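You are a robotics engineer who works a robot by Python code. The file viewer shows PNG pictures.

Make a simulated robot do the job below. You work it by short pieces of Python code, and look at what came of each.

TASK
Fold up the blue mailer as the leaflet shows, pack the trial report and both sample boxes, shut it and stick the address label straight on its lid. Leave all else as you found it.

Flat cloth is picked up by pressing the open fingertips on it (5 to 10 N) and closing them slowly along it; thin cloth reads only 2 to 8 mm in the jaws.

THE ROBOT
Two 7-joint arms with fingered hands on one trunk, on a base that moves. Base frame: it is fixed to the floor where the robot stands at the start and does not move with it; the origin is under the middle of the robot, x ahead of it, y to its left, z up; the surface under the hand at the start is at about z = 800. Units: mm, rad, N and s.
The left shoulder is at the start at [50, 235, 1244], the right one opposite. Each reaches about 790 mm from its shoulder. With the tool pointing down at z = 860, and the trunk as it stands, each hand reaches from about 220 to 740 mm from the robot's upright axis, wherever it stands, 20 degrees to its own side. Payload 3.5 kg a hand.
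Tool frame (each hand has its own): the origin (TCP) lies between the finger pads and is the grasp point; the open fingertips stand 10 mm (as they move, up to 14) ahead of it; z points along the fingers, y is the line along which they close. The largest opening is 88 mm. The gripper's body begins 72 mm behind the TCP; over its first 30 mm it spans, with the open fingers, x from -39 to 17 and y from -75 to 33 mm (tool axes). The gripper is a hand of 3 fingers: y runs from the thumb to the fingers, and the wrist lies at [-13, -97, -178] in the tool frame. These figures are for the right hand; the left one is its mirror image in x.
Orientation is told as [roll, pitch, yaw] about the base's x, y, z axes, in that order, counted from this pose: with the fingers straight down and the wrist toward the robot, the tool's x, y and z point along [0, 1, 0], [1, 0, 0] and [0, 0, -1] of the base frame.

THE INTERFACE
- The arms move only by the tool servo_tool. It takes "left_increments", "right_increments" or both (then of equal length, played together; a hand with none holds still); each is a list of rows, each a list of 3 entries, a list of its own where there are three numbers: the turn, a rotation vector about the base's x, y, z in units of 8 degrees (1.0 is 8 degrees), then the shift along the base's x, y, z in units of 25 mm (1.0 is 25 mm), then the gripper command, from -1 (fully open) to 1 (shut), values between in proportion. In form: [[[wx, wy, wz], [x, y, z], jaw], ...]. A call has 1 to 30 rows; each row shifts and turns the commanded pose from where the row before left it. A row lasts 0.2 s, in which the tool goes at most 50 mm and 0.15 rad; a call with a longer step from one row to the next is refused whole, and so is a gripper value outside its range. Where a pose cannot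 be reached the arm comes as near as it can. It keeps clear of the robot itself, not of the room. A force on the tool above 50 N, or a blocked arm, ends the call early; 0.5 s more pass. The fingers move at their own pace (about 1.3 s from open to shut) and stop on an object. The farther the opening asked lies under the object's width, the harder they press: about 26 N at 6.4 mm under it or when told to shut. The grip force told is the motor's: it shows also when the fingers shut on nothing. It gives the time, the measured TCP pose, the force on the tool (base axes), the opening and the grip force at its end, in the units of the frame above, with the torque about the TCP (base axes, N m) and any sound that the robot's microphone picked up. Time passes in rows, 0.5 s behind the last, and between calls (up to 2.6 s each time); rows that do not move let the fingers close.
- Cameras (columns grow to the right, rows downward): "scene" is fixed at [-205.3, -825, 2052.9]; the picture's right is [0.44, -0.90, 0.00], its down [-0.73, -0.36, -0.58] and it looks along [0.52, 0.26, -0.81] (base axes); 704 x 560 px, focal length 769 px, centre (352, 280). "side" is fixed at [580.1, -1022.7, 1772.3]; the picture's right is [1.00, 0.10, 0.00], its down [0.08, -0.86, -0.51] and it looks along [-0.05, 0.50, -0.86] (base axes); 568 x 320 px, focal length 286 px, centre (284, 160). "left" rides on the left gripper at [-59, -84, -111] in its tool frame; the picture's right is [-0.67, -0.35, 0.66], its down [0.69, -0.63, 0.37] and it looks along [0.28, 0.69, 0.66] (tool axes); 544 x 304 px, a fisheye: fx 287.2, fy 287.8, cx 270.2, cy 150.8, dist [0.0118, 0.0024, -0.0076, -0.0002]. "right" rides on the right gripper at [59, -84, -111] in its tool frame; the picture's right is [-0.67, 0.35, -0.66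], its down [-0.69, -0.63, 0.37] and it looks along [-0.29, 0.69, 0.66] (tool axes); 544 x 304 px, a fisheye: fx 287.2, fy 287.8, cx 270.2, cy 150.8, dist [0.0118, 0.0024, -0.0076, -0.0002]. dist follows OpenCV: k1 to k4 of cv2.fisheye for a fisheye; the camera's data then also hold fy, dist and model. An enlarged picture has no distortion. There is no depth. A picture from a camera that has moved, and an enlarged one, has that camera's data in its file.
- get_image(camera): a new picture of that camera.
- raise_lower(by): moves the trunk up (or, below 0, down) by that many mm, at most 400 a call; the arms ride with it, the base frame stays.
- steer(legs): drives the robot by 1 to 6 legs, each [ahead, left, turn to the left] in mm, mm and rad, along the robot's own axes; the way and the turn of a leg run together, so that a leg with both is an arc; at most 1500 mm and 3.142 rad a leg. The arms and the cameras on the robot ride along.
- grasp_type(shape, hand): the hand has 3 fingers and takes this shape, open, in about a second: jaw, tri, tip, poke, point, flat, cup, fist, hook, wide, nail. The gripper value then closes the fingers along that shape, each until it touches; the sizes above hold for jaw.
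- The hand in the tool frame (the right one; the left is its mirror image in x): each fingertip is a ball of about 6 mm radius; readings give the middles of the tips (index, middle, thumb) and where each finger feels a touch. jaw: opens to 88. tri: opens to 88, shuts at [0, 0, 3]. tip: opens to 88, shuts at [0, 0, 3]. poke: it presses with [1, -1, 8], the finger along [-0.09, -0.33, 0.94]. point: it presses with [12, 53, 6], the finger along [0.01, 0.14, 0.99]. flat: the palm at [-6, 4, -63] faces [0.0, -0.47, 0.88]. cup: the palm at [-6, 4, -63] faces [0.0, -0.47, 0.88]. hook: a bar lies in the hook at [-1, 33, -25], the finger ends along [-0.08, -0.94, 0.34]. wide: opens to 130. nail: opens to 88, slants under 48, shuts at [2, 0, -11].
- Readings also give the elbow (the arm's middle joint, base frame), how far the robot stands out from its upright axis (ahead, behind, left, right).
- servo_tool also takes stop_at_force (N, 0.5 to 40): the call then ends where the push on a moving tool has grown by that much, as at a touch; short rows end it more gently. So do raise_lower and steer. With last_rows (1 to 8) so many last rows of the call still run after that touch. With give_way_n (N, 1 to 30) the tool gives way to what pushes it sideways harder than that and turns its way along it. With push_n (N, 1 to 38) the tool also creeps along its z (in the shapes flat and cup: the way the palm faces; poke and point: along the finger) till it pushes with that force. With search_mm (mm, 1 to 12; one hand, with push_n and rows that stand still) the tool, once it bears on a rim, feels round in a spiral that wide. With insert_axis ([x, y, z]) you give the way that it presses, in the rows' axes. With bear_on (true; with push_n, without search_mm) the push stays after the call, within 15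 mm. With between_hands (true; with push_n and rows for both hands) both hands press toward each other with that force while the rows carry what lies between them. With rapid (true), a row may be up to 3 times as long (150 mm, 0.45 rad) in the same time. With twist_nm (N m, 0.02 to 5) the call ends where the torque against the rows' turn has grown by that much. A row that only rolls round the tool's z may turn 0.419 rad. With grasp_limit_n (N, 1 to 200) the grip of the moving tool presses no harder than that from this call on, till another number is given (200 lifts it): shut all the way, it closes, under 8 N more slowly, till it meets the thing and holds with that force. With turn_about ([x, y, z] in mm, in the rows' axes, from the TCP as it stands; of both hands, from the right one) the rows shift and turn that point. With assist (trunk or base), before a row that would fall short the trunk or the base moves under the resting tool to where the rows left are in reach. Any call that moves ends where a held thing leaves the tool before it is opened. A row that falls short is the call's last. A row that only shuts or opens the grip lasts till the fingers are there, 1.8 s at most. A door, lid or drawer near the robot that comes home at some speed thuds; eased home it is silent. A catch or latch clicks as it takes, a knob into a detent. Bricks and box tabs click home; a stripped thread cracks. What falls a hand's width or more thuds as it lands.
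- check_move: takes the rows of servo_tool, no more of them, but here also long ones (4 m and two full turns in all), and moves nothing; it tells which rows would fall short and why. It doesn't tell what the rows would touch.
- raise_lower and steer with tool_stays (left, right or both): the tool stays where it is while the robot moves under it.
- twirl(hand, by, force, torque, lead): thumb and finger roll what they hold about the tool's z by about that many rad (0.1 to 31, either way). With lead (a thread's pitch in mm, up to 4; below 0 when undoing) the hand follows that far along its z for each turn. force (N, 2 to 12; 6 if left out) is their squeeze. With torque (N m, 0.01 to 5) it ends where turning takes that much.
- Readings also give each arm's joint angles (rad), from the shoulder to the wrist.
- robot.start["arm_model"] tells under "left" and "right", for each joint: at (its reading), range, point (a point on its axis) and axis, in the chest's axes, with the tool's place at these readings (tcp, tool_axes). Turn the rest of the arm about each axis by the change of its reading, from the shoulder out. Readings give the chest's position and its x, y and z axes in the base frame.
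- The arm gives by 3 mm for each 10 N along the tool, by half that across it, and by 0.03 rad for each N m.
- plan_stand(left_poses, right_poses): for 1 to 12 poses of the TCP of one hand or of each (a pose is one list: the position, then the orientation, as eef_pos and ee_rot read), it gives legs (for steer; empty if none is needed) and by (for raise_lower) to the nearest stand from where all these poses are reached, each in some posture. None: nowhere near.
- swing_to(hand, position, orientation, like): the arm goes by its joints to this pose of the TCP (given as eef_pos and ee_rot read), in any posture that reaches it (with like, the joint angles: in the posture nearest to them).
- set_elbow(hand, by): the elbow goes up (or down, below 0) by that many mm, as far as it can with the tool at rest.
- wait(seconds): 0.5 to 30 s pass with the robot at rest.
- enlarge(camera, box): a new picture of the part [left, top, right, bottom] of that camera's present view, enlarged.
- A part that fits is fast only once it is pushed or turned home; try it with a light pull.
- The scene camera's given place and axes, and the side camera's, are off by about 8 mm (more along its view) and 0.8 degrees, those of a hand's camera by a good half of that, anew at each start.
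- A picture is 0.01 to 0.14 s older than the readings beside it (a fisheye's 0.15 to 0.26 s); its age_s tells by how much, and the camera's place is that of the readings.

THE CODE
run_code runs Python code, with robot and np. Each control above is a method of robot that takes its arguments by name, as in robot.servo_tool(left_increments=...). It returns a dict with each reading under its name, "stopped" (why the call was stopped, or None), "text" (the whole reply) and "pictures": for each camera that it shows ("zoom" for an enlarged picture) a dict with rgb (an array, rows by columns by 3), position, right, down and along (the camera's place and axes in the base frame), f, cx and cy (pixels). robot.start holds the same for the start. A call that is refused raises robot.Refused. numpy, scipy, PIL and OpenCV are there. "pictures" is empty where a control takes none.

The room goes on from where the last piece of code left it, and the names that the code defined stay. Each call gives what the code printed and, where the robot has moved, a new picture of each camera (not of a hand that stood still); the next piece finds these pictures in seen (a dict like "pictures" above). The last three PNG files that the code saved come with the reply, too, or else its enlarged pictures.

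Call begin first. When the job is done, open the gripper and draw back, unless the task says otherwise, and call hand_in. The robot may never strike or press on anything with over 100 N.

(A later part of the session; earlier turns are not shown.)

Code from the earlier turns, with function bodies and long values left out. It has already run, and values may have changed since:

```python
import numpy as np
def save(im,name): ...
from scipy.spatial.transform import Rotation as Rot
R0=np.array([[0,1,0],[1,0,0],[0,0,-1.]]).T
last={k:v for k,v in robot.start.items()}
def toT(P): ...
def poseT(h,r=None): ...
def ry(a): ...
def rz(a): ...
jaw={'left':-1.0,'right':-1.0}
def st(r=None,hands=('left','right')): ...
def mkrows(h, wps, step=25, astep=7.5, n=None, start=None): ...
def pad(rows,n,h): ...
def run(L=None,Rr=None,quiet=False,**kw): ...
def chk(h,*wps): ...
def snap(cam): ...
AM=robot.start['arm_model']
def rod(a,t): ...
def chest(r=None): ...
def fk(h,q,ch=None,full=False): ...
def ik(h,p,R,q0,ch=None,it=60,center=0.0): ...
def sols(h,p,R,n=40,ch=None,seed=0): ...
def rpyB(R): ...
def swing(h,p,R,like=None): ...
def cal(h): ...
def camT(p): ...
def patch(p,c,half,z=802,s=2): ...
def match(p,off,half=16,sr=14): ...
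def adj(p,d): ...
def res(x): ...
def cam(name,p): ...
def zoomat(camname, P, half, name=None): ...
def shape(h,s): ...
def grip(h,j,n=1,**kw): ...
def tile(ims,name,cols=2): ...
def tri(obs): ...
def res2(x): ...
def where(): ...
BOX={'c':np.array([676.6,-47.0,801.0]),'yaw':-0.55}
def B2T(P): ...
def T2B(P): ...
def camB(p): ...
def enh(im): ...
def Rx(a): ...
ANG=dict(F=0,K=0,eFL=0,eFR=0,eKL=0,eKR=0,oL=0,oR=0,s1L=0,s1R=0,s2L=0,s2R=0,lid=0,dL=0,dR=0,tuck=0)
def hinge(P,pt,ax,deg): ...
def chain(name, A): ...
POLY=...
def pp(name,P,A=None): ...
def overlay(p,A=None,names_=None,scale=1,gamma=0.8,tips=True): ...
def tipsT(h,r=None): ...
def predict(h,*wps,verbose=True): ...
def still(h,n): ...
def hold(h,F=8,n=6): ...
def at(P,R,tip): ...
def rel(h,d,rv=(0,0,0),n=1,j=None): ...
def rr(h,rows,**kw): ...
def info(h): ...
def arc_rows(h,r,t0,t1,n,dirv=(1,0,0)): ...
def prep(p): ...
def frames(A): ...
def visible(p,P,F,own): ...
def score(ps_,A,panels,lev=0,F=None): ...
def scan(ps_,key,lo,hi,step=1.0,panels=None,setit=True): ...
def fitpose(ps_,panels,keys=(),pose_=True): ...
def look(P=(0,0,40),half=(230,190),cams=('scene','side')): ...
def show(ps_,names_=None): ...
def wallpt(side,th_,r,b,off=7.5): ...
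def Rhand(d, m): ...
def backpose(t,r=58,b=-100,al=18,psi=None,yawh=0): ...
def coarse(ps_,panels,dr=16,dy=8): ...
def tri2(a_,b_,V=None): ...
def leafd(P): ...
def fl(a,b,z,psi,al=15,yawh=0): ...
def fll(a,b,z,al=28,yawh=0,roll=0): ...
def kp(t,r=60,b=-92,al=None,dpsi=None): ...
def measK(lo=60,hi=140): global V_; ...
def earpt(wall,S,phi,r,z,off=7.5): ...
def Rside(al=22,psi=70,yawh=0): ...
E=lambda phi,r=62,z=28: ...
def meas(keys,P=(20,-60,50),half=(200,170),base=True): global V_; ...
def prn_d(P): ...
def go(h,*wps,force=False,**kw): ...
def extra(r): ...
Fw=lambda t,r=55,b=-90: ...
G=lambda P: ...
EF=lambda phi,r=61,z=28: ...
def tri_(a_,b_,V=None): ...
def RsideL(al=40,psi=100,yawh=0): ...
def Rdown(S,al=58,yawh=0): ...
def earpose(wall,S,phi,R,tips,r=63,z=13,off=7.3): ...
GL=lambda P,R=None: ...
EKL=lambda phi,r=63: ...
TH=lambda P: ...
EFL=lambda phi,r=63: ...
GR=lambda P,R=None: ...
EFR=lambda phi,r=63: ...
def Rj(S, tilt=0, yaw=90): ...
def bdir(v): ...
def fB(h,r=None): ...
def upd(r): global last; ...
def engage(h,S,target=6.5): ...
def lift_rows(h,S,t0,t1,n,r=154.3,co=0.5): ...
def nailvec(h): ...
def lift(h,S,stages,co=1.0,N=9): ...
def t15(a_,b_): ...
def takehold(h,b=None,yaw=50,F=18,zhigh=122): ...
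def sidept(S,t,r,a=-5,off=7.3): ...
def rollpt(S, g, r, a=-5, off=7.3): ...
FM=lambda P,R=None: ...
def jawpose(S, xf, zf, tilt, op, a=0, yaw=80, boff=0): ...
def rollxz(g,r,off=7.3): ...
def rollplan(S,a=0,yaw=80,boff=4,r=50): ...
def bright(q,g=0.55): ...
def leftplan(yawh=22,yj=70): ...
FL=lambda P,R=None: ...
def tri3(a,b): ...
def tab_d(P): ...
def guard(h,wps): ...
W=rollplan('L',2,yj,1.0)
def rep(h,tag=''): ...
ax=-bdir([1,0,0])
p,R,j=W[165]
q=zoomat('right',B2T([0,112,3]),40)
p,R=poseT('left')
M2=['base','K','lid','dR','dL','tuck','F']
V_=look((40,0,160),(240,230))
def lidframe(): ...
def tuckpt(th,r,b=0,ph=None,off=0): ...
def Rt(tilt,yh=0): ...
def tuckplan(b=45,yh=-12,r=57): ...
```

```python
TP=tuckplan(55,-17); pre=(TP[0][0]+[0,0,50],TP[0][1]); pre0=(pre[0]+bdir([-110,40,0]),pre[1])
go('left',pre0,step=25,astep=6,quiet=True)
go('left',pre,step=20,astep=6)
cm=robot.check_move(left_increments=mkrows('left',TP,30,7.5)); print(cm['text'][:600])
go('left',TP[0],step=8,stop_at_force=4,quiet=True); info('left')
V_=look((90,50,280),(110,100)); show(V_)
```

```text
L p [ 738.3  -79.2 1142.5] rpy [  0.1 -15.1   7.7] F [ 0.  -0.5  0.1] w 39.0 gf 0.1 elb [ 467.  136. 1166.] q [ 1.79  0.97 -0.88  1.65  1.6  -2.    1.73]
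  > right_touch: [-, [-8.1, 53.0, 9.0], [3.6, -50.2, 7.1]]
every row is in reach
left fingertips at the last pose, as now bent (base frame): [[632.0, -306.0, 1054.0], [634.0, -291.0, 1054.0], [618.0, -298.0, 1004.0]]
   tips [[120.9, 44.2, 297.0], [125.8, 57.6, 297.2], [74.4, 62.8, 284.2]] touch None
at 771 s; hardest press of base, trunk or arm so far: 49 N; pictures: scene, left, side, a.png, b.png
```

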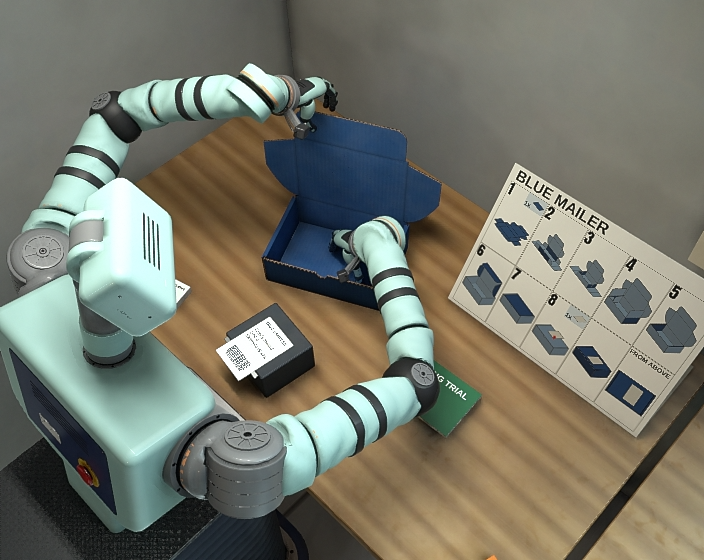

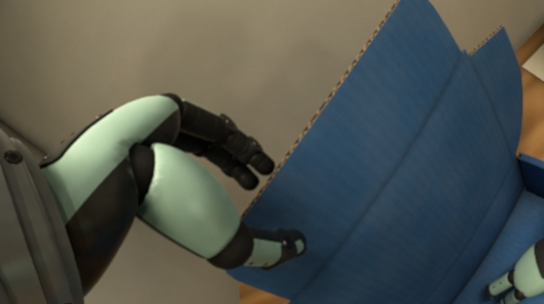

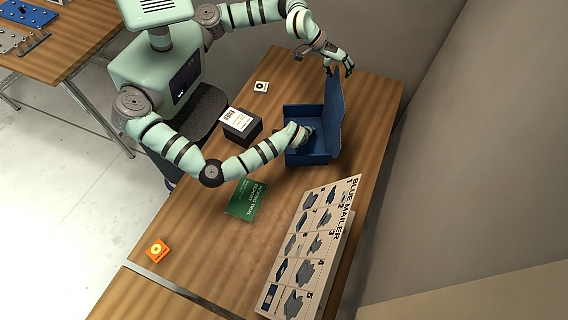

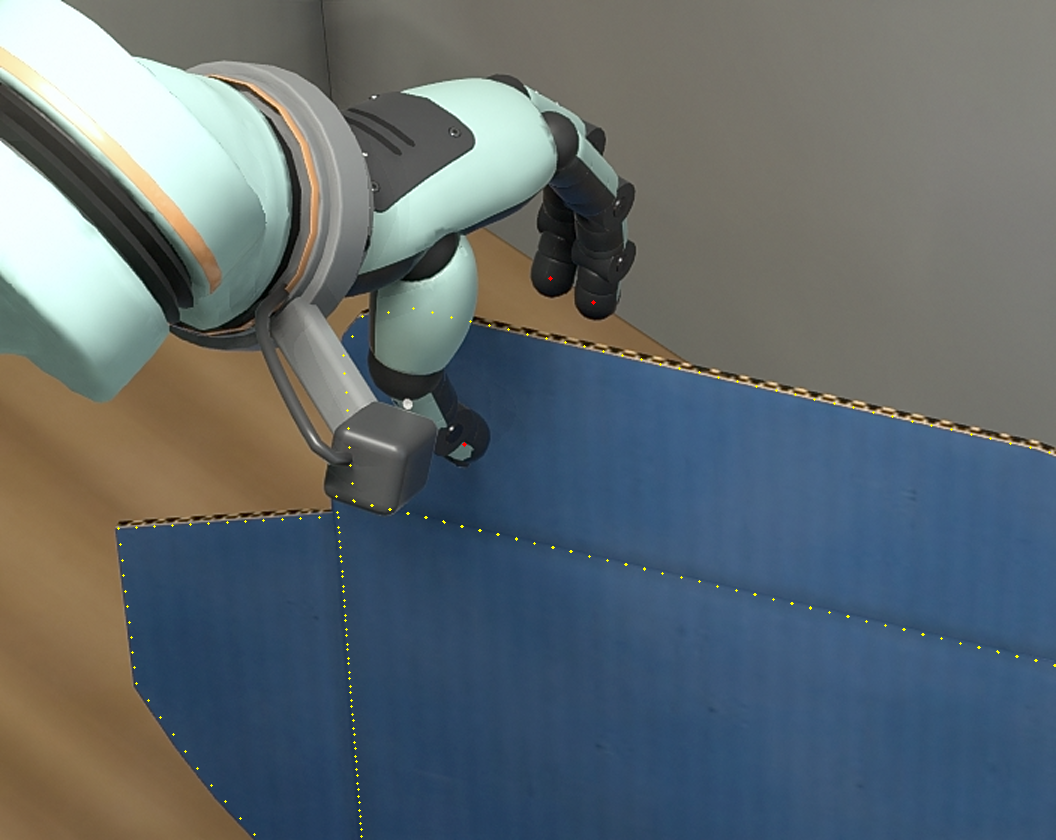

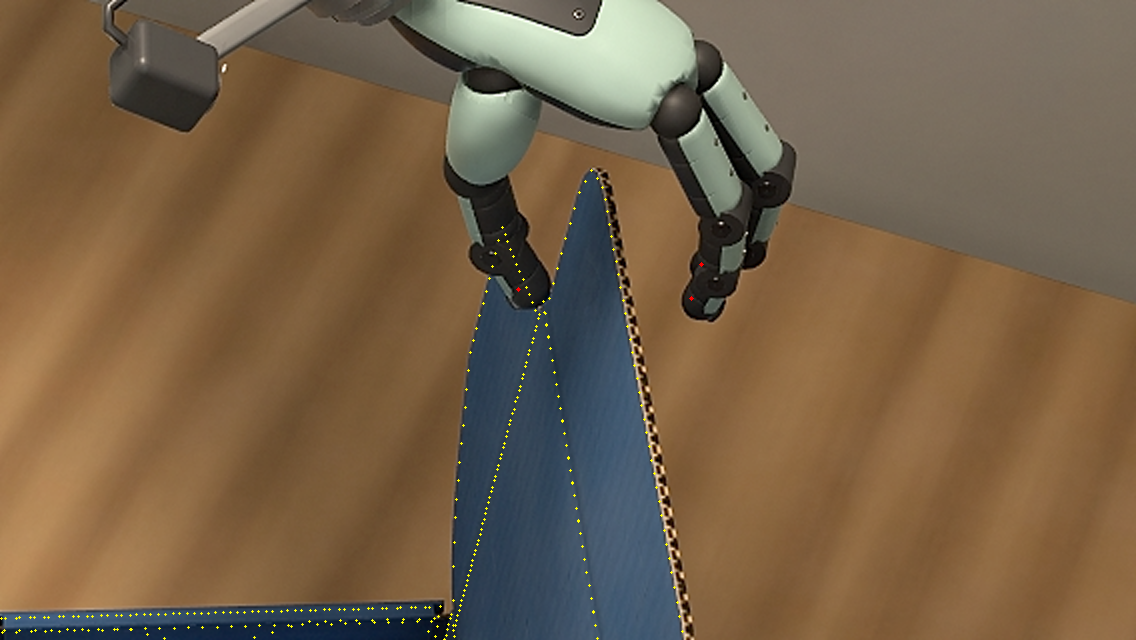

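```python
TP=tuckplan(55,-17,53)
go('left',TP[0],step=4,quiet=True)
grip('left',1.0,n=2,grasp_limit_n=22,quiet=True); rep('left')
for i in (1,2,3):
    go('left',TP[i],step=3.5,astep=3,quiet=True); rep('left',i)
ANG['tuck']=45
V_=look((60,0,220),(170,160)); scan(V_,'lid',-15,25); scan(V_,'tuck',10,70); show(V_)
```

```text
[-0.2 -0.  -0.1] [ 1.3 -0.9 18.6] w 0.0 gf 22.4 [[99.0, 48.0, 285.0], [99.0, 64.0, 287.0], [89.0, 55.0, 284.0]] []
1 [ 0.1 -2.7  1.1] [ 2.2  1.2 18.7] w 0.0 gf 21.8 [[86.0, 48.0, 286.0], [86.0, 64.0, 287.0], [76.0, 55.0, 282.0]] []
2 [-0.7 -5.   5.9] [ 2.5 -0.  18.7] w 0.0 gf 21.7 [[71.0, 48.0, 284.0], [70.0, 62.0, 284.0], [62.0, 55.0, 279.0]] []
3 [-1.2 -5.9 10.9] [ 3.2  2.1 18.3] w 0.0 gf 21.9 [[60.0, 49.0, 275.0], [60.0, 64.0, 276.0], [53.0, 56.0, 268.0]] []
lid [(1.0, 171.3), (16.0, 103.8), (12.0, 92.1)] med 79.5
tuck [(45.0, 165.5), (18.0, 122.3), (33.0, 98.0), (56.0, 94.6)] med 92.8
at 782 s; hardest press of base, trunk or arm so far: 49 N; pictures: scene, left, side, a.png, b.png
```

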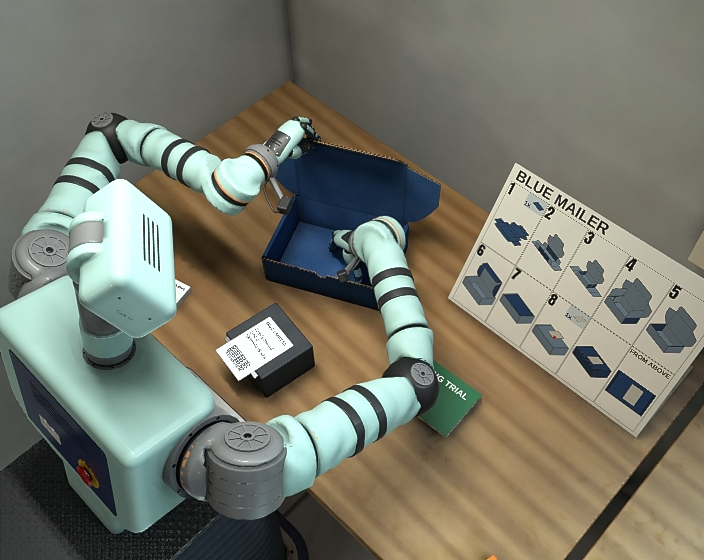

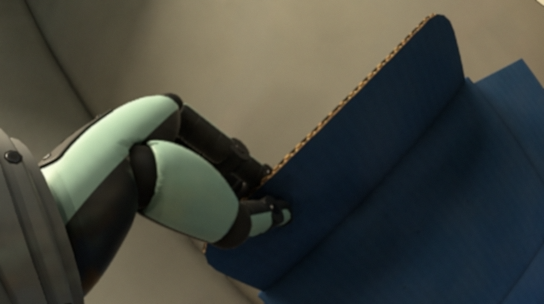

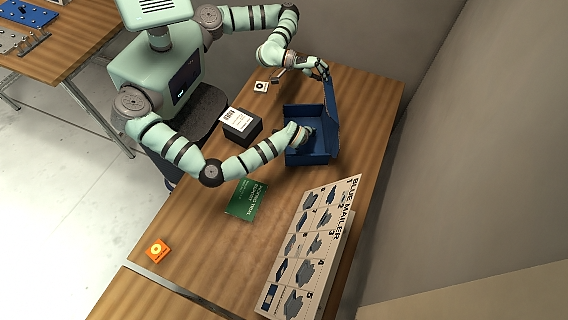

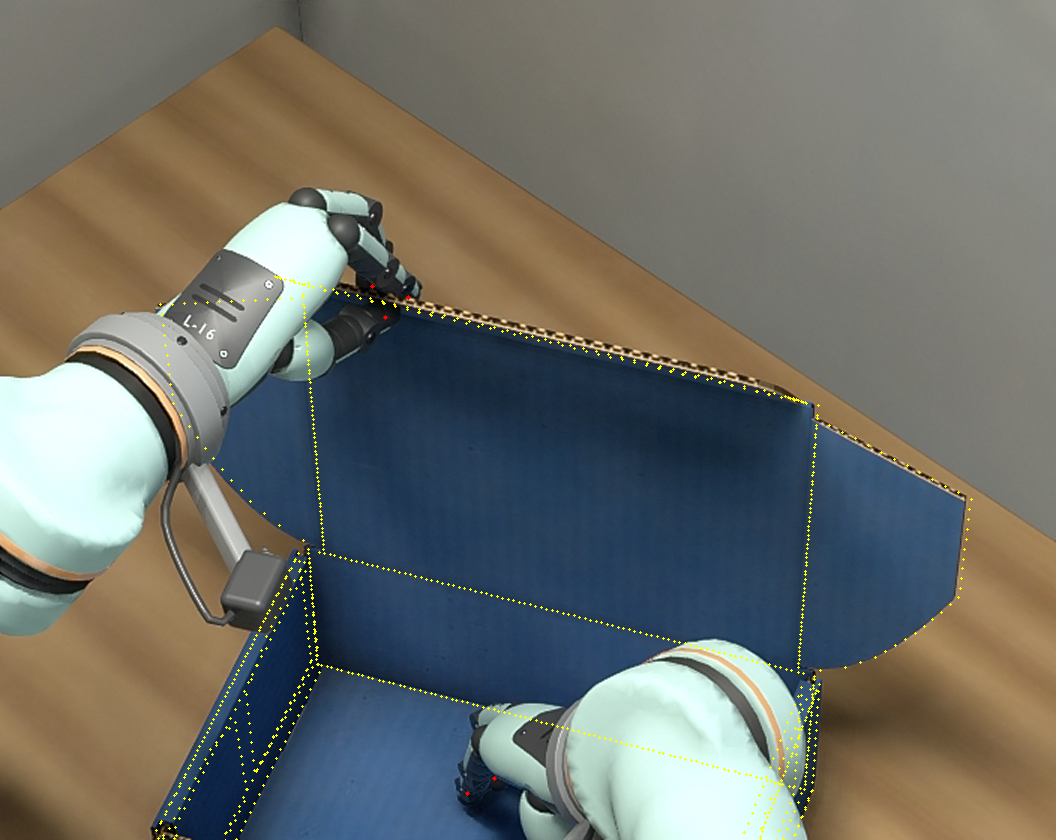

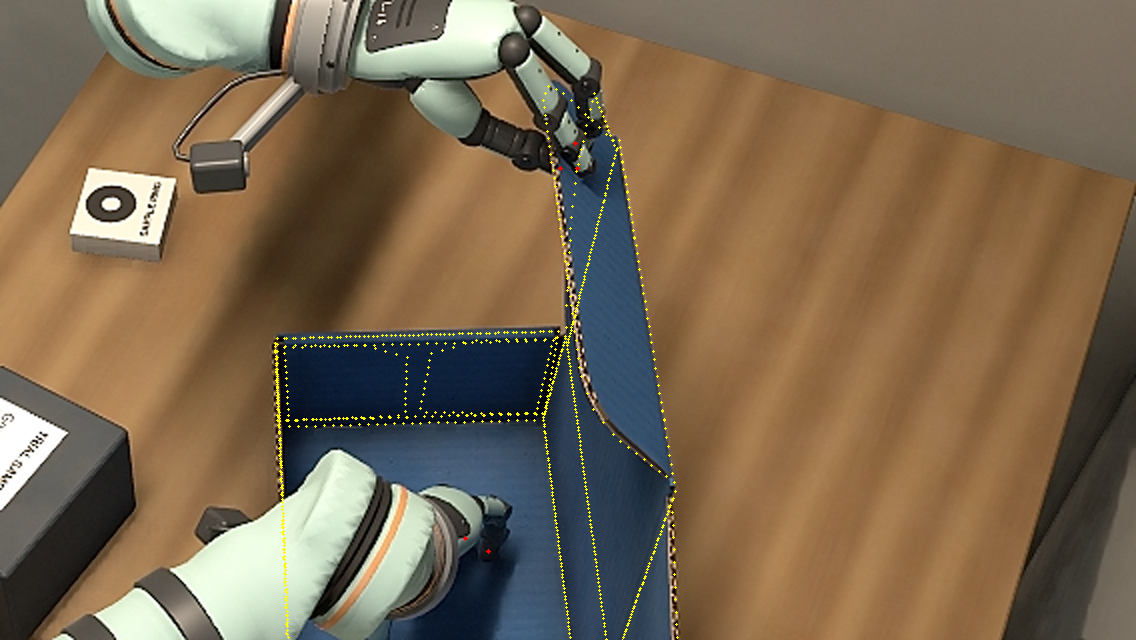

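```python
ANG['lid']=0.3
TP=tuckplan(52,-17,53)
for i in (4,5,6,7):
    go('left',TP[i],step=3.5,astep=3,quiet=True); rep('left',i)
ANG['tuck']=97
V_=look((60,0,200),(170,160)); scan(V_,'lid',-15,25); scan(V_,'tuck',70,115); show(V_)
```

```text
4 [-1.7  0.1  7.2] [ 2.5  1.2 17.2] w 0.0 gf 21.7 [[51.0, 48.0, 261.0], [52.0, 63.0, 262.0], [47.0, 57.0, 255.0]] []
5 [-1.3  3.7  8.2] [ 2.7  0.5 16.5] w 0.0 gf 22.0 [[43.0, 48.0, 251.0], [44.0, 63.0, 251.0], [40.0, 55.0, 241.0]] []
6 [-1.5  6.5 10.9] [ 1.2 -0.9 17.8] w 0.0 gf 22.1 [[39.0, 47.0, 241.0], [41.0, 62.0, 241.0], [37.0, 54.0, 231.0]] []
7 [-1.1  6.8 16.1] [ 4.  -1.6 15.4] w 0.7 gf 22.7 [[41.0, 48.0, 232.0], [43.0, 63.0, 233.0], [40.0, 55.0, 222.0]] []
lid [(0.0, 163.0), (25.0, 97.2), (16.0, 72.6)] med 47.7
tuck [(100.0, 184.7), (70.0, 108.8), (77.0, 108.7)] med 128.4
at 790 s; hardest press of base, trunk or arm so far: 49 N; pictures: scene, left, side, a.png, b.png
```

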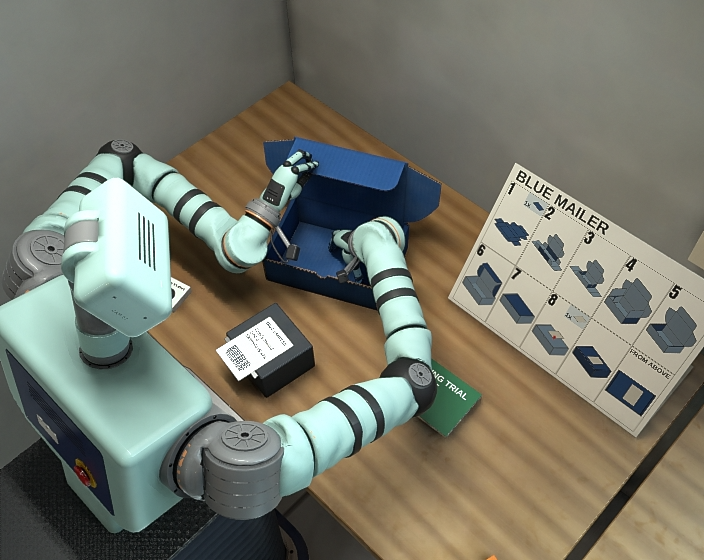

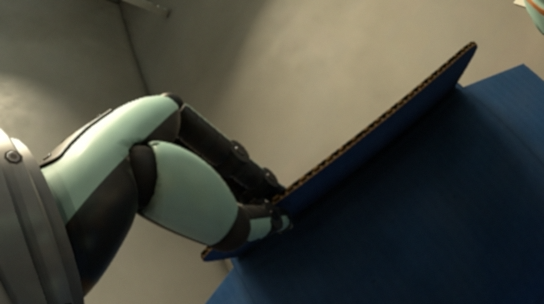

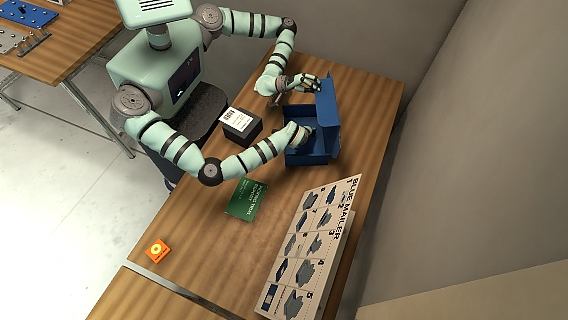

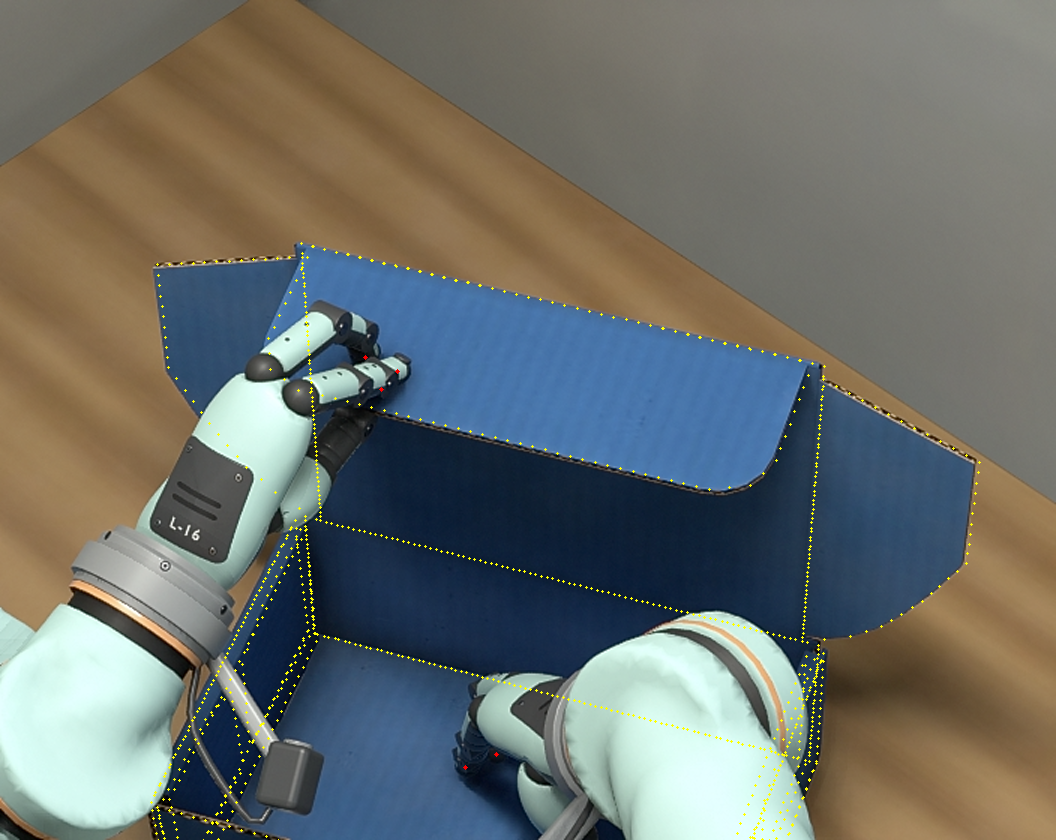

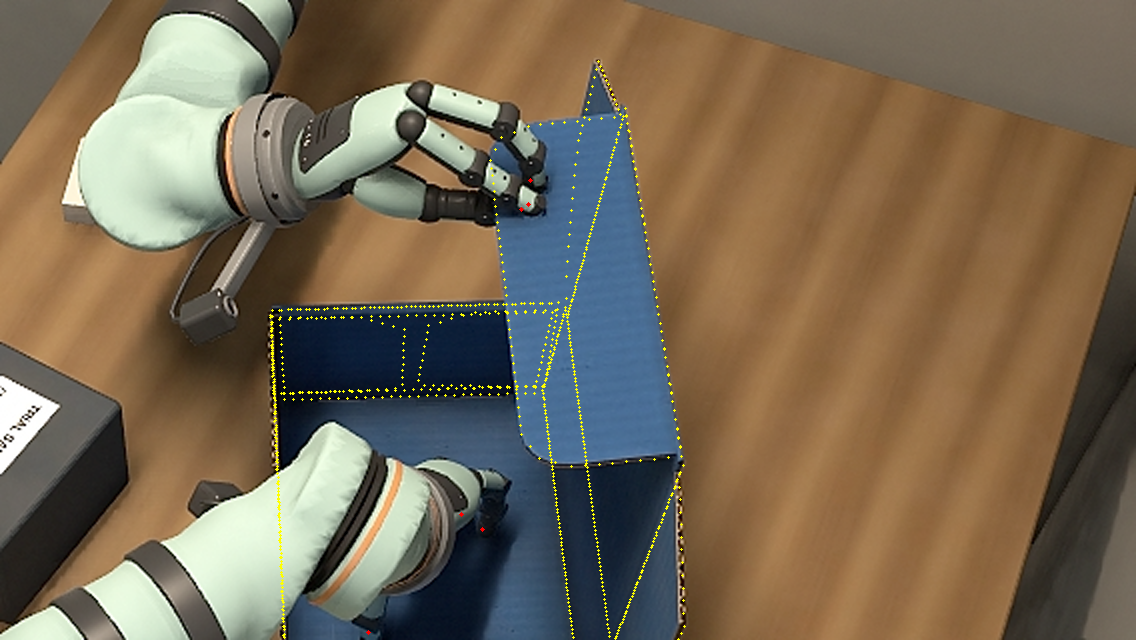

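```python
go('left',TP[5],step=4,astep=3,quiet=True); rep('left')
grip('left',0.1,n=3,quiet=True); rep('left')
p,R=poseT('left')
go('left',(p+bdir([-45,5,25]),R),step=10,quiet=True); rep('left')
go('left',(B2T([-60,150,280]),Rt(40,-40)),step=20,astep=6)
V_=look((60,0,200),(170,160)); ANG['tuck']=68; fitpose(V_,M2,keys=['K','F','lid','tuck']); show(V_)
import pprint
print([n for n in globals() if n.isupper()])
```

```text
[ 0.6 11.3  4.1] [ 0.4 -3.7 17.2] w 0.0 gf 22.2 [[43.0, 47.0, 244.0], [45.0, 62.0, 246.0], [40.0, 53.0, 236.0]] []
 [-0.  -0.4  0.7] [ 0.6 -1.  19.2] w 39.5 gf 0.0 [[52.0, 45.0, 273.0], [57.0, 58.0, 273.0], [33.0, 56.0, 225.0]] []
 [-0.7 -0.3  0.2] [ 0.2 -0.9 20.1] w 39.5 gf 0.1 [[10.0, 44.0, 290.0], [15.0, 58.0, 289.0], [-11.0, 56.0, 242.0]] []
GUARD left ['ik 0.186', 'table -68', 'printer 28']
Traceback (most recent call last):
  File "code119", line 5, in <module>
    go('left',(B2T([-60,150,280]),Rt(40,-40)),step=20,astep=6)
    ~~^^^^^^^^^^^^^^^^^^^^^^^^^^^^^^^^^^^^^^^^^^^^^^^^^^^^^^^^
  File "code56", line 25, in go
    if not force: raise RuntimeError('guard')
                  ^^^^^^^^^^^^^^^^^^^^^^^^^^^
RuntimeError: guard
at 798 s; hardest press of base, trunk or arm so far: 49 N; pictures: scene, left, side
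```

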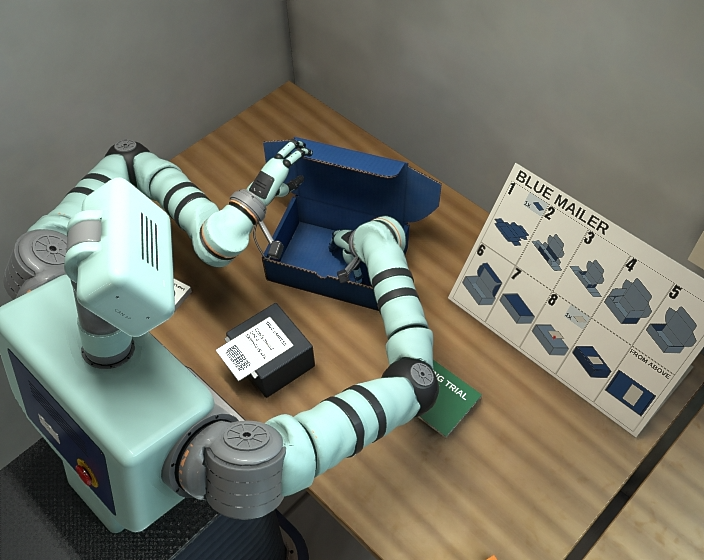

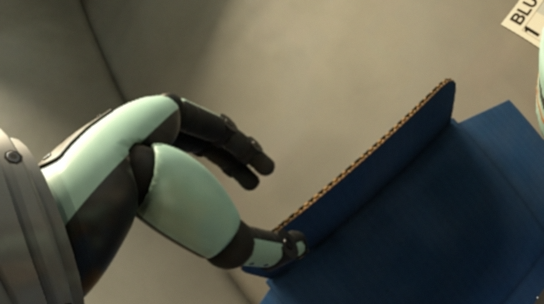

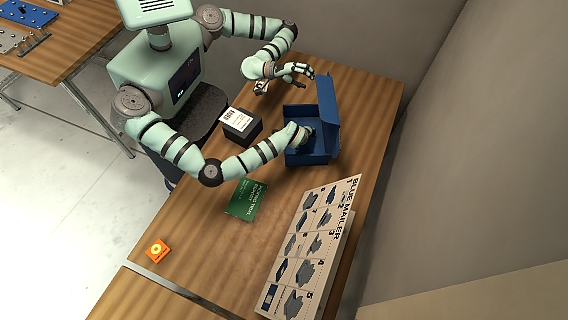

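```python
st()
for P,t,yh in (([-30,130,290],15,-50),([-20,150,280],20,-65),([-30,120,300],0,-40)):
    w=[(B2T(P),Rt(t,yh))]; print(P,t,yh,guard('left',w)); predict('left',*w)
V_=look((60,0,200),(170,160)); scan(V_,'tuck',50,100); fitpose(V_,M2,keys=['K','F','lid','tuck']); show(V_)
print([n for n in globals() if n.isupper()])
```

```text
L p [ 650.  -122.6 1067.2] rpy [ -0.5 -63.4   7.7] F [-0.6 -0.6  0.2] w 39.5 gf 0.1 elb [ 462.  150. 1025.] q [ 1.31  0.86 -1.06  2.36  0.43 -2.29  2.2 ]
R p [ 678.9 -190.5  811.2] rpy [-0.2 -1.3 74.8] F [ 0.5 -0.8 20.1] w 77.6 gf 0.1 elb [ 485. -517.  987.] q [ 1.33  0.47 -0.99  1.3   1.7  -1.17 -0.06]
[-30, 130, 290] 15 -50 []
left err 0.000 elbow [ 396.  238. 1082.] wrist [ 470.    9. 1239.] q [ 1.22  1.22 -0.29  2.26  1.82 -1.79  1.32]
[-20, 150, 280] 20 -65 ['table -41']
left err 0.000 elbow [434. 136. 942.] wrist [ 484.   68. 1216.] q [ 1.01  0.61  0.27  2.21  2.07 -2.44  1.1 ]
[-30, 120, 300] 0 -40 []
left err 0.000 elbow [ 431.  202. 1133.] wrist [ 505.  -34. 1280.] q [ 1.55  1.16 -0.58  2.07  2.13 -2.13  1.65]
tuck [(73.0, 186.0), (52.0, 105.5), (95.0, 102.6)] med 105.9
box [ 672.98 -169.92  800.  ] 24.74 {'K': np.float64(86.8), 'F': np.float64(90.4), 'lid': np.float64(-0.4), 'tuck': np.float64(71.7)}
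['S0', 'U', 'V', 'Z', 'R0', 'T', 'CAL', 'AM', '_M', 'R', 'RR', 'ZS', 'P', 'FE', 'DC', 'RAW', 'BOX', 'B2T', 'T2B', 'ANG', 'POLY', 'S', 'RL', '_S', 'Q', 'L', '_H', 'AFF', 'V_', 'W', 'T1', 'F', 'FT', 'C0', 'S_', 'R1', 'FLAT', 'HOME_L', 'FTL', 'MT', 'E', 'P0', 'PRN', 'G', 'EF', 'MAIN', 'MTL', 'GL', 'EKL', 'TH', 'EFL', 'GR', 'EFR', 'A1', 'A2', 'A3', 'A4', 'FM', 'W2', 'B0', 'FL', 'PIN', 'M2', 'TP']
at 800 s; hardest press of base, trunk or arm so far: 49 N; pictures: a.png, b.png
```

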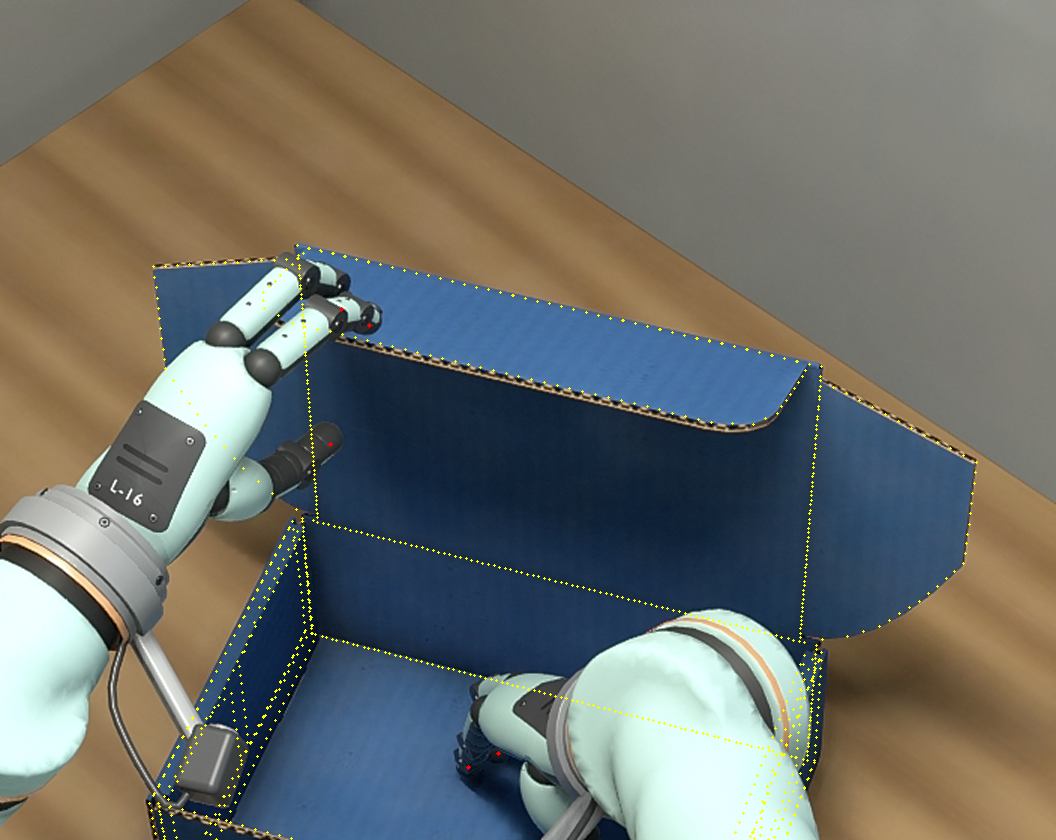

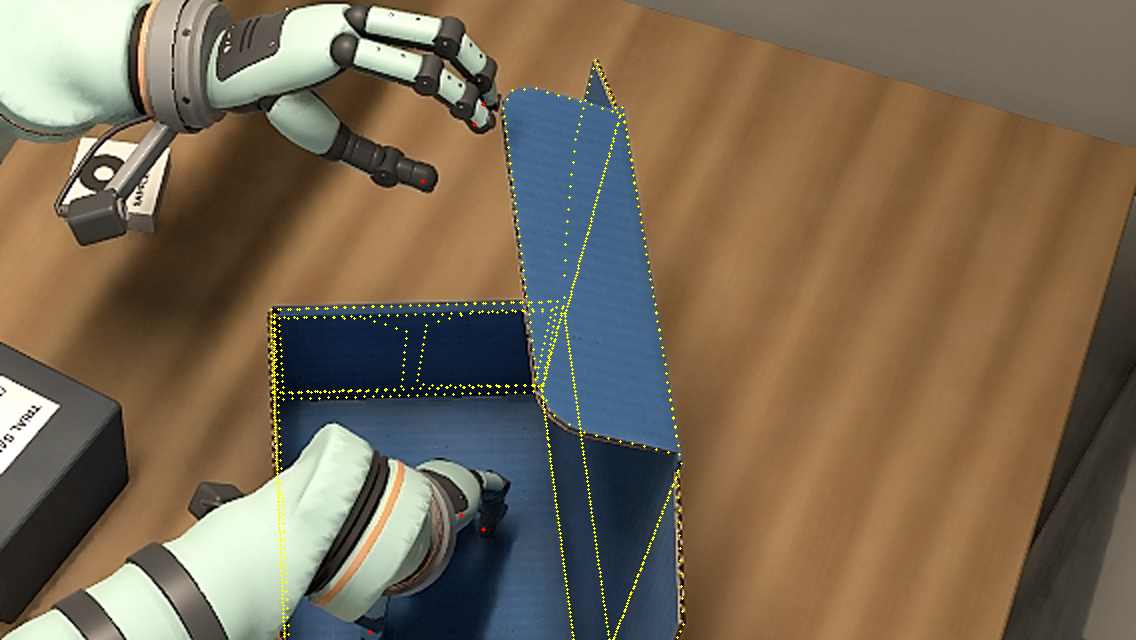

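```python
print({k:np.round(v,0).tolist() for k,v in POLY.items() if k in ('dL','tuck','lid')})
ANG['F']=88.5
def dustpt(S,th,w,s,ph=None,off=0):
    sb=1 if S=='L' else -1; H,p0=lidframe(); ph=p0 if ph is None else ph; f=np.radians(ph); t=np.radians(th)
    d=np.array([-np.sin(f),0,np.cos(f)]); n=np.array([-np.cos(f),0,-np.sin(f)]); o=np.array([0,sb,0])
    P=np.array([H[0],sb*110.3,H[1]])+s*d+w*(o*np.cos(t)+n*np.sin(t))+off*(o*np.sin(t)-n*np.cos(t))
    return B2T(P)
def Rfl(S,be,pitch=0):
    sb=1 if S=='L' else -1; b_=np.radians(be); q=np.radians(pitch)
    y=np.array([np.cos(b_),sb*np.sin(b_),0]); z=np.array([np.sin(b_)*np.cos(q),-sb*np.cos(b_)*np.cos(q),-np.sin(q)])
    return rz(BOX['yaw'])@np.stack([np.cross(y,z),y,z],1)
def dustplan(S,w=50,s=122,pitch=12):
    return [(at(dustpt(S,th,w,s),Rfl(S,be,pitch),[0,0,3]),Rfl(S,be,pitch)) for th,be in ((0,20),(15,31),(30,41),(45,50),(60,58),(75,65),(90,72))]
def go2(wl,wr,step=20,astep=6,force=False,**kw):
    for h,w in (('left',wl),('right',wr)):
        bad=guard(h,w)
        if bad:
            print('GUARD',h,bad)
            if not force: raise RuntimeError('guard')
    n=[]; cur={h:poseT(h) for h in ('left','right')}
    for a_,b_ in zip(wl,wr):
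        k=1
        for h,w in (('left',a_),('right',b_)):
            p,R=cur[h]; k=max(k,np.ceil(np.linalg.norm(w[0]-p)/step),np.ceil(np.linalg.norm(Rot.from_matrix(w[1]@R.T).as_rotvec(degrees=True))/astep)); cur[h]=(w[0],w[1])
        n.append(int(k))
    r=run(L=mkrows('left',wl,n=n),Rr=mkrows('right',wr,n=n),**kw)
    if r['stopped'] and 'as much as was asked' not in r['stopped']:
        st(r); extra(r); raise RuntimeError('stopped')
    return r
DL=dustplan('L'); DR=dustplan('R')
preL=(DL[0][0]+bdir([-12,45,0]),DL[0][1]); preR=(DR[0][0]+bdir([-12,-45,0]),DR[0][1])
wl=[(B2T([-30,130,290]),Rt(15,-50)),(B2T([10,220,230]),Rfl('L',25,45)),preL]
print(guard('left',wl+DL)); predict('left',*wl,DL[0],DL[3],DL[-1])
p,R=poseT('right')
wr=[(p+[0,0,110],R),(B2T([-30,-130,190]),R),(B2T([20,-220,210]),Rfl('R',25,45)),preR]
print(guard('right',wr+DR)); predict('right',*wr,DR[0],DR[3],DR[-1]);
```

```text
{'lid': [[155.0, -110.0], [313.0, -110.0], [313.0, 110.0], [155.0, 110.0]], 'tuck': [[313.0, -106.0], [362.0, -106.0], [376.0, -100.0], [382.0, -85.0], [382.0, 85.0], [376.0, 100.0], [362.0, 106.0], [313.0, 106.0]], 'dL': [[158.0, 110.0], [160.0, 120.0], [166.0, 131.0], [177.0, 144.0], [198.0, 160.0], [226.0, 176.0], [283.0, 176.0], [306.0, 110.0]]}
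['ik 0.017', 'table -96']
left err 0.000 elbow [ 399.  235. 1076.] wrist [ 469.    9. 1239.] q [ 1.21  1.2  -0.27  2.26  1.83 -1.83  1.33]
left err 0.017 elbow [ 308.  282. 1029.] wrist [ 428.   51. 1151.] q [ 0.64  1.32  0.    2.48  1.49 -1.97  2.76]
left err 0.001 elbow [246. 208. 863.] wrist [ 463.  111. 1025.] q [ 0.27  0.74  0.19  2.28  0.75 -1.05  2.11]
left err 0.000 elbow [287. 182. 854.] wrist [ 493.   75. 1025.] q [ 0.42  0.66  0.06  2.22  0.65 -1.12  2.16]
left err 0.001 elbow [312.  46. 806.] wrist [ 464.  -58. 1027.] q [ 0.52  0.21 -0.19  2.35 -0.07 -1.72  2.49]
left err 0.000 elbow [337. -50. 820.] wrist [ 497. -168. 1028.] q [ 0.66 -0.07 -0.34  2.07 -0.56 -1.98  2.75]
['table -37']
right err 0.000 elbow [ 501. -520. 1045.] wrist [ 663. -289. 1099.] q [ 1.51  0.55 -0.95  1.37  1.87 -1.34  0.11]
right err 0.000 elbow [ 485. -587. 1081.] wrist [ 684. -399. 1168.] q [ 1.53  0.8  -0.84  1.39  2.15 -1.53  0.01]
right err 0.000 elbow [ 449. -650. 1077.] wrist [ 685. -494. 1129.] q [ 1.42  1.02 -0.9   1.43  1.78 -0.93  1.19]
right err 0.001 elbow [ 471. -575.  994.] wrist [ 749. -508. 1024.] q [ 1.25  0.64 -0.54  0.94  2.3  -0.87  0.54]
right err 0.000 elbow [ 475. -564.  991.] wrist [ 741. -462. 1024.] q [ 1.26  0.61 -0.61  1.02  2.21 -0.74  0.61]
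right err 0.000 elbow [ 427. -580.  918.] wrist [ 620. -397. 1026.] q [ 0.97  0.57 -0.49  1.7   0.56 -0.83  2.18]
right err 0.000 elbow [ 406. -482.  865.] wrist [ 559. -301. 1027.] q [ 0.89  0.2  -0.44  1.84  0.06 -1.37  2.52]
at 800 s; hardest press of base, trunk or arm so far: 49 N; pictures: none, as the robot has not moved
```

```python
print([np.round(j['range'],2).tolist() for j in AM['left']['joints']] if isinstance(AM['left'],dict) and 'joints' in AM['left'] else AM['left'].keys())
for pitch in (35,50):
    DL=dustplan('L',50,102,pitch); DR=dustplan('R',50,102,pitch)
    preL=(DL[0][0]+bdir([-12,40,25]),DL[0][1]); preR=(DR[0][0]+bdir([-12,-40,25]),DR[0][1])
    wl=[(B2T([-10,130,290]),Rt(15,-45)),preL]
    print(pitch,guard('left',wl+DL)); predict('left',*wl,DL[0],DL[3],DL[-1])
    p,R=poseT('right')
    wr=[(p+[0,0,110],R),(B2T([-30,-130,190]),R),preR]
    print(guard('right',wr+DR)); predict('right',*wr,DR[0],DR[3],DR[-1]);
```

```text
dict_keys(['at', 'range', 'point', 'axis', 'slides', 'tcp', 'tool_axes'])
35 ['table -55']
left err 0.001 elbow [ 366.  253. 1148.] wrist [ 481.    6. 1239.] q [ 1.47  1.45 -0.67  2.23  1.73 -1.49  1.32]
left err 0.000 elbow [ 281.  294. 1119.] wrist [ 481.   89. 1098.] q [ 0.78  1.67 -0.54  2.3   0.91 -1.05  2.73]
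left err 0.000 elbow [ 326.  279. 1061.] wrist [ 509.   58. 1073.] q [ 0.86  1.42 -0.6   2.22  0.87 -1.22  2.71]
left err 0.000 elbow [384. 101. 864.] wrist [ 486.  -65. 1075.] q [ 0.76  0.46 -0.28  2.29  0.76 -2.58  2.97]
left err 0.000 elbow [388. -43. 852.] wrist [ 520. -165. 1076.] q [ 0.85 -0.01 -0.29  2.02  0.15 -2.7   2.97]
[]
right err 0.000 elbow [ 501. -520. 1045.] wrist [ 663. -289. 1099.] q [ 1.51  0.55 -0.95  1.37  1.87 -1.34  0.11]
right err 0.000 elbow [ 485. -587. 1081.] wrist [ 684. -399. 1168.] q [ 1.53  0.8  -0.84  1.39  2.15 -1.53  0.01]
right err 0.000 elbow [ 482. -589. 1055.] wrist [ 744. -480. 1097.] q [ 1.44  0.77 -0.84  1.04  2.05 -0.9   0.8 ]
right err 0.000 elbow [ 486. -573. 1044.] wrist [ 738. -438. 1072.] q [ 1.43  0.72 -0.9   1.08  1.95 -0.79  0.86]
right err 0.000 elbow [ 470. -614. 1060.] wrist [ 630. -376. 1075.] q [ 1.44  0.88 -1.08  1.68  0.88 -1.    2.44]
right err 0.000 elbow [ 486. -550. 1010.] wrist [ 576. -285. 1076.] q [ 1.36  0.61 -0.94  1.78  0.82 -1.8   2.97]
50 ['table -46']
left err 0.001 elbow [ 366.  253. 1148.] wrist [ 481.    6. 1239.] q [ 1.47  1.45 -0.67  2.23  1.73 -1.49  1.32]
left err 0.000 elbow [ 312.  283. 1126.] wrist [ 502.   68. 1135.] q [ 1.09  1.61 -0.71  2.24  1.29 -1.36  2.53]
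left err 0.001 elbow [ 356.  265. 1088.] wrist [ 530.   37. 1110.] q [ 1.13  1.41 -0.77  2.16  1.2  -1.48  2.59]
left err 0.000 elbow [399.  -9. 856.] wrist [ 514.  -73. 1112.] q [ 0.86  0.09 -0.04  2.18  0.66 -2.81  2.59]
left err 0.000 elbow [398. -95. 877.] wrist [ 549. -162. 1113.] q [ 0.97 -0.18 -0.07  1.92  0.15 -2.83  2.79]
[]
right err 0.000 elbow [ 501. -520. 1045.] wrist [ 663. -289. 1099.] q [ 1.51  0.55 -0.95  1.37  1.87 -1.34  0.11]
right err 0.000 elbow [ 485. -587. 1081.] wrist [ 684. -399. 1168.] q [ 1.53  0.8  -0.84  1.39  2.15 -1.53  0.01]
right err 0.000 elbow [ 489. -578. 1083.] wrist [ 741. -450. 1134.] q [ 1.56  0.77 -0.93  1.06  1.88 -1.03  0.94]
right err 0.000 elbow [ 494. -561. 1073.] wrist [ 736. -409. 1109.] q [ 1.55  0.71 -0.98  1.09  1.77 -0.95  1.03]
right err 0.000 elbow [ 484. -590. 1106.] wrist [ 642. -349. 1112.] q [ 1.64  0.85 -1.22  1.6   1.17 -1.19  2.32]
right err 0.000 elbow [ 502. -536. 1093.] wrist [ 597. -265. 1113.] q [ 1.65  0.66 -1.18  1.65  1.23 -1.84  2.97]
at 800 s; hardest press of base, trunk or arm so far: 49 N; pictures: none, as the robot has not moved
```

```python
p,R=poseT('right')
def wallgrip(S,z=50,a=-15,yaw=75): 
    sb=1 if S=='L' else -1
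    return (B2T([a,sb*117.7,z]),Rj(S,0,yaw))
go('right',(p+[0,0,60],R),(p+[0,0,115],R),step=20,quiet=True)
wl=[(B2T([-30,130,290]),Rt(15,-50)),wallgrip('L',130)]
print(guard('left',wl+[wallgrip('L')])); predict('left',*wl,wallgrip('L'))
wr=[wallgrip('R',130)]
print(guard('right',wr+[wallgrip('R')])); predict('right',*wr,wallgrip('R'))
```

```text
['table -44']
left err 0.000 elbow [ 427.  205. 1034.] wrist [ 468.    8. 1239.] q [ 1.16  1.   -0.12  2.27  1.9  -2.13  1.43]
left err 0.000 elbow [402. 161. 917.] wrist [ 556.   15. 1110.] q [ 0.85  0.7  -0.13  2.06  1.84 -2.12  0.73]
left err 0.000 elbow [358. 133. 858.] wrist [ 556.   15. 1030.] q [ 0.66  0.53 -0.1   2.03  1.59 -2.04  0.49]
[]
right err 0.000 elbow [ 502. -533. 1054.] wrist [ 736. -375. 1108.] q [ 1.51  0.59 -0.84  1.07  2.33 -1.75 -0.48]
right err 0.000 elbow [ 494. -528. 1011.] wrist [ 737. -375. 1028.] q [ 1.39  0.54 -0.84  1.03  2.2  -1.64 -0.62]
at 804 s; hardest press of base, trunk or arm so far: 49 N; pictures: scene, right, side
```

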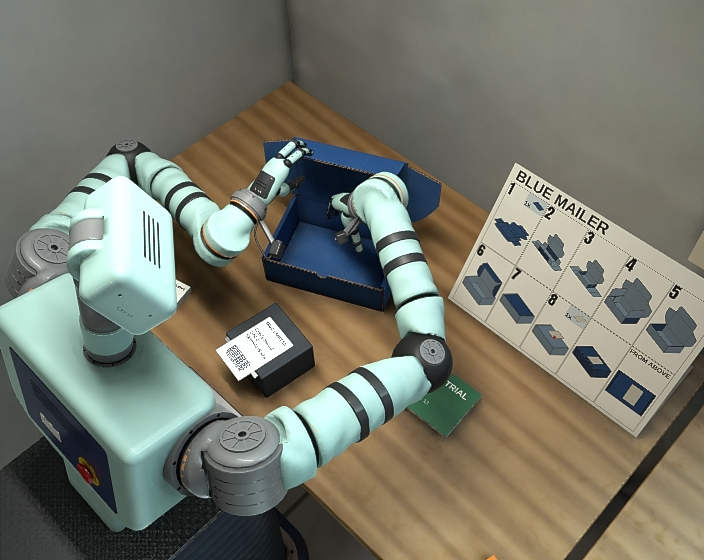

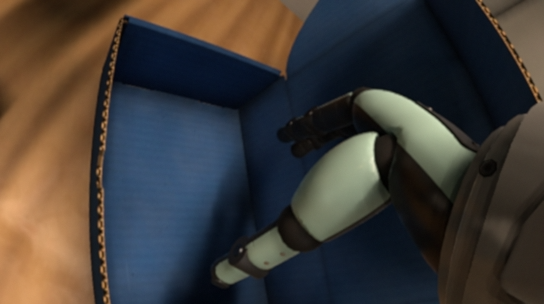

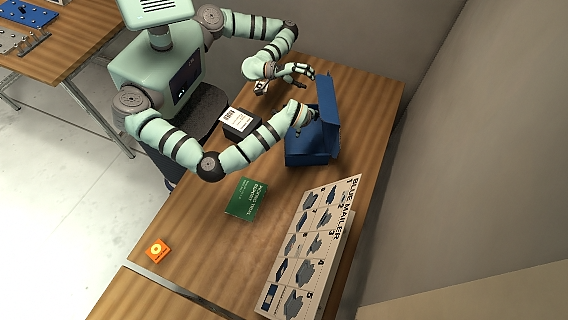

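```python
go('right',(*wallgrip('R',130),0.1),step=20,quiet=True)
go('left',wl[0],step=20,astep=6)
r=upd(robot.raise_lower(by=100)); st(r); extra(r); print(r['chest position'],np.round(toT(r['chest position'])),r['trunk travel left (down, up)'])
wl=[wallgrip('L',130)]
print(guard('left',wl+[wallgrip('L')])); predict('left',*wl,wallgrip('L'))
print(guard('right',wr+[wallgrip('R')])); predict('right',*wr,wallgrip('R'));
```

```text
L p [ 589.5  -64.5 1089.9] rpy [ -0.2 -15.  -25.2] F [ 0.3 -0.4  0.5] w 39.5 gf 0.0 elb [ 357.  256. 1151.] q [ 1.46  1.49 -0.65  2.29  1.77 -1.42  1.26]
L p [ 591.1  -64.2 1188.5] rpy [  0.  -14.8 -25.2] F [-0.4  0.3  0.1] w 39.5 gf 0.2 elb [ 335.  249. 1261.] q [ 1.39  1.39 -0.78  2.17  1.68 -1.34  1.17]
R p [ 708.9 -281.2 1027. ] rpy [ 0.3  0.1 99.7] F [-0.2  0.4  0.8] w 38.9 gf 0.1 elb [ 466. -471. 1163.] q [ 1.44  0.33 -0.56  0.65  2.13 -1.95 -0.6 ]
[39.6, -256.6, 1194.5] [ 112. -234. 1194.] [-270.0, 184.0]
[]
left err 0.000 elbow [ 364.  227. 1129.] wrist [ 557.   15. 1110.] q [ 0.98  1.09 -0.97  1.86  1.56 -1.03  0.34]
left err 0.000 elbow [ 357.  214. 1084.] wrist [ 557.   15. 1030.] q [ 0.86  0.99 -1.01  1.74  1.41 -0.9   0.24]
['ik 0.038']
right err 0.000 elbow [ 462. -456. 1123.] wrist [ 737. -375. 1108.] q [ 1.33  0.26 -0.57  0.52  2.   -1.77 -0.86]
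right err 0.038 elbow [ 448. -445. 1085.] wrist [ 722. -377. 1031.] q [ 1.21  0.17 -0.4   0.46  1.74 -1.67 -1.03]
at 811 s; hardest press of base, trunk or arm so far: 49 N; pictures: scene, right, left, side
```

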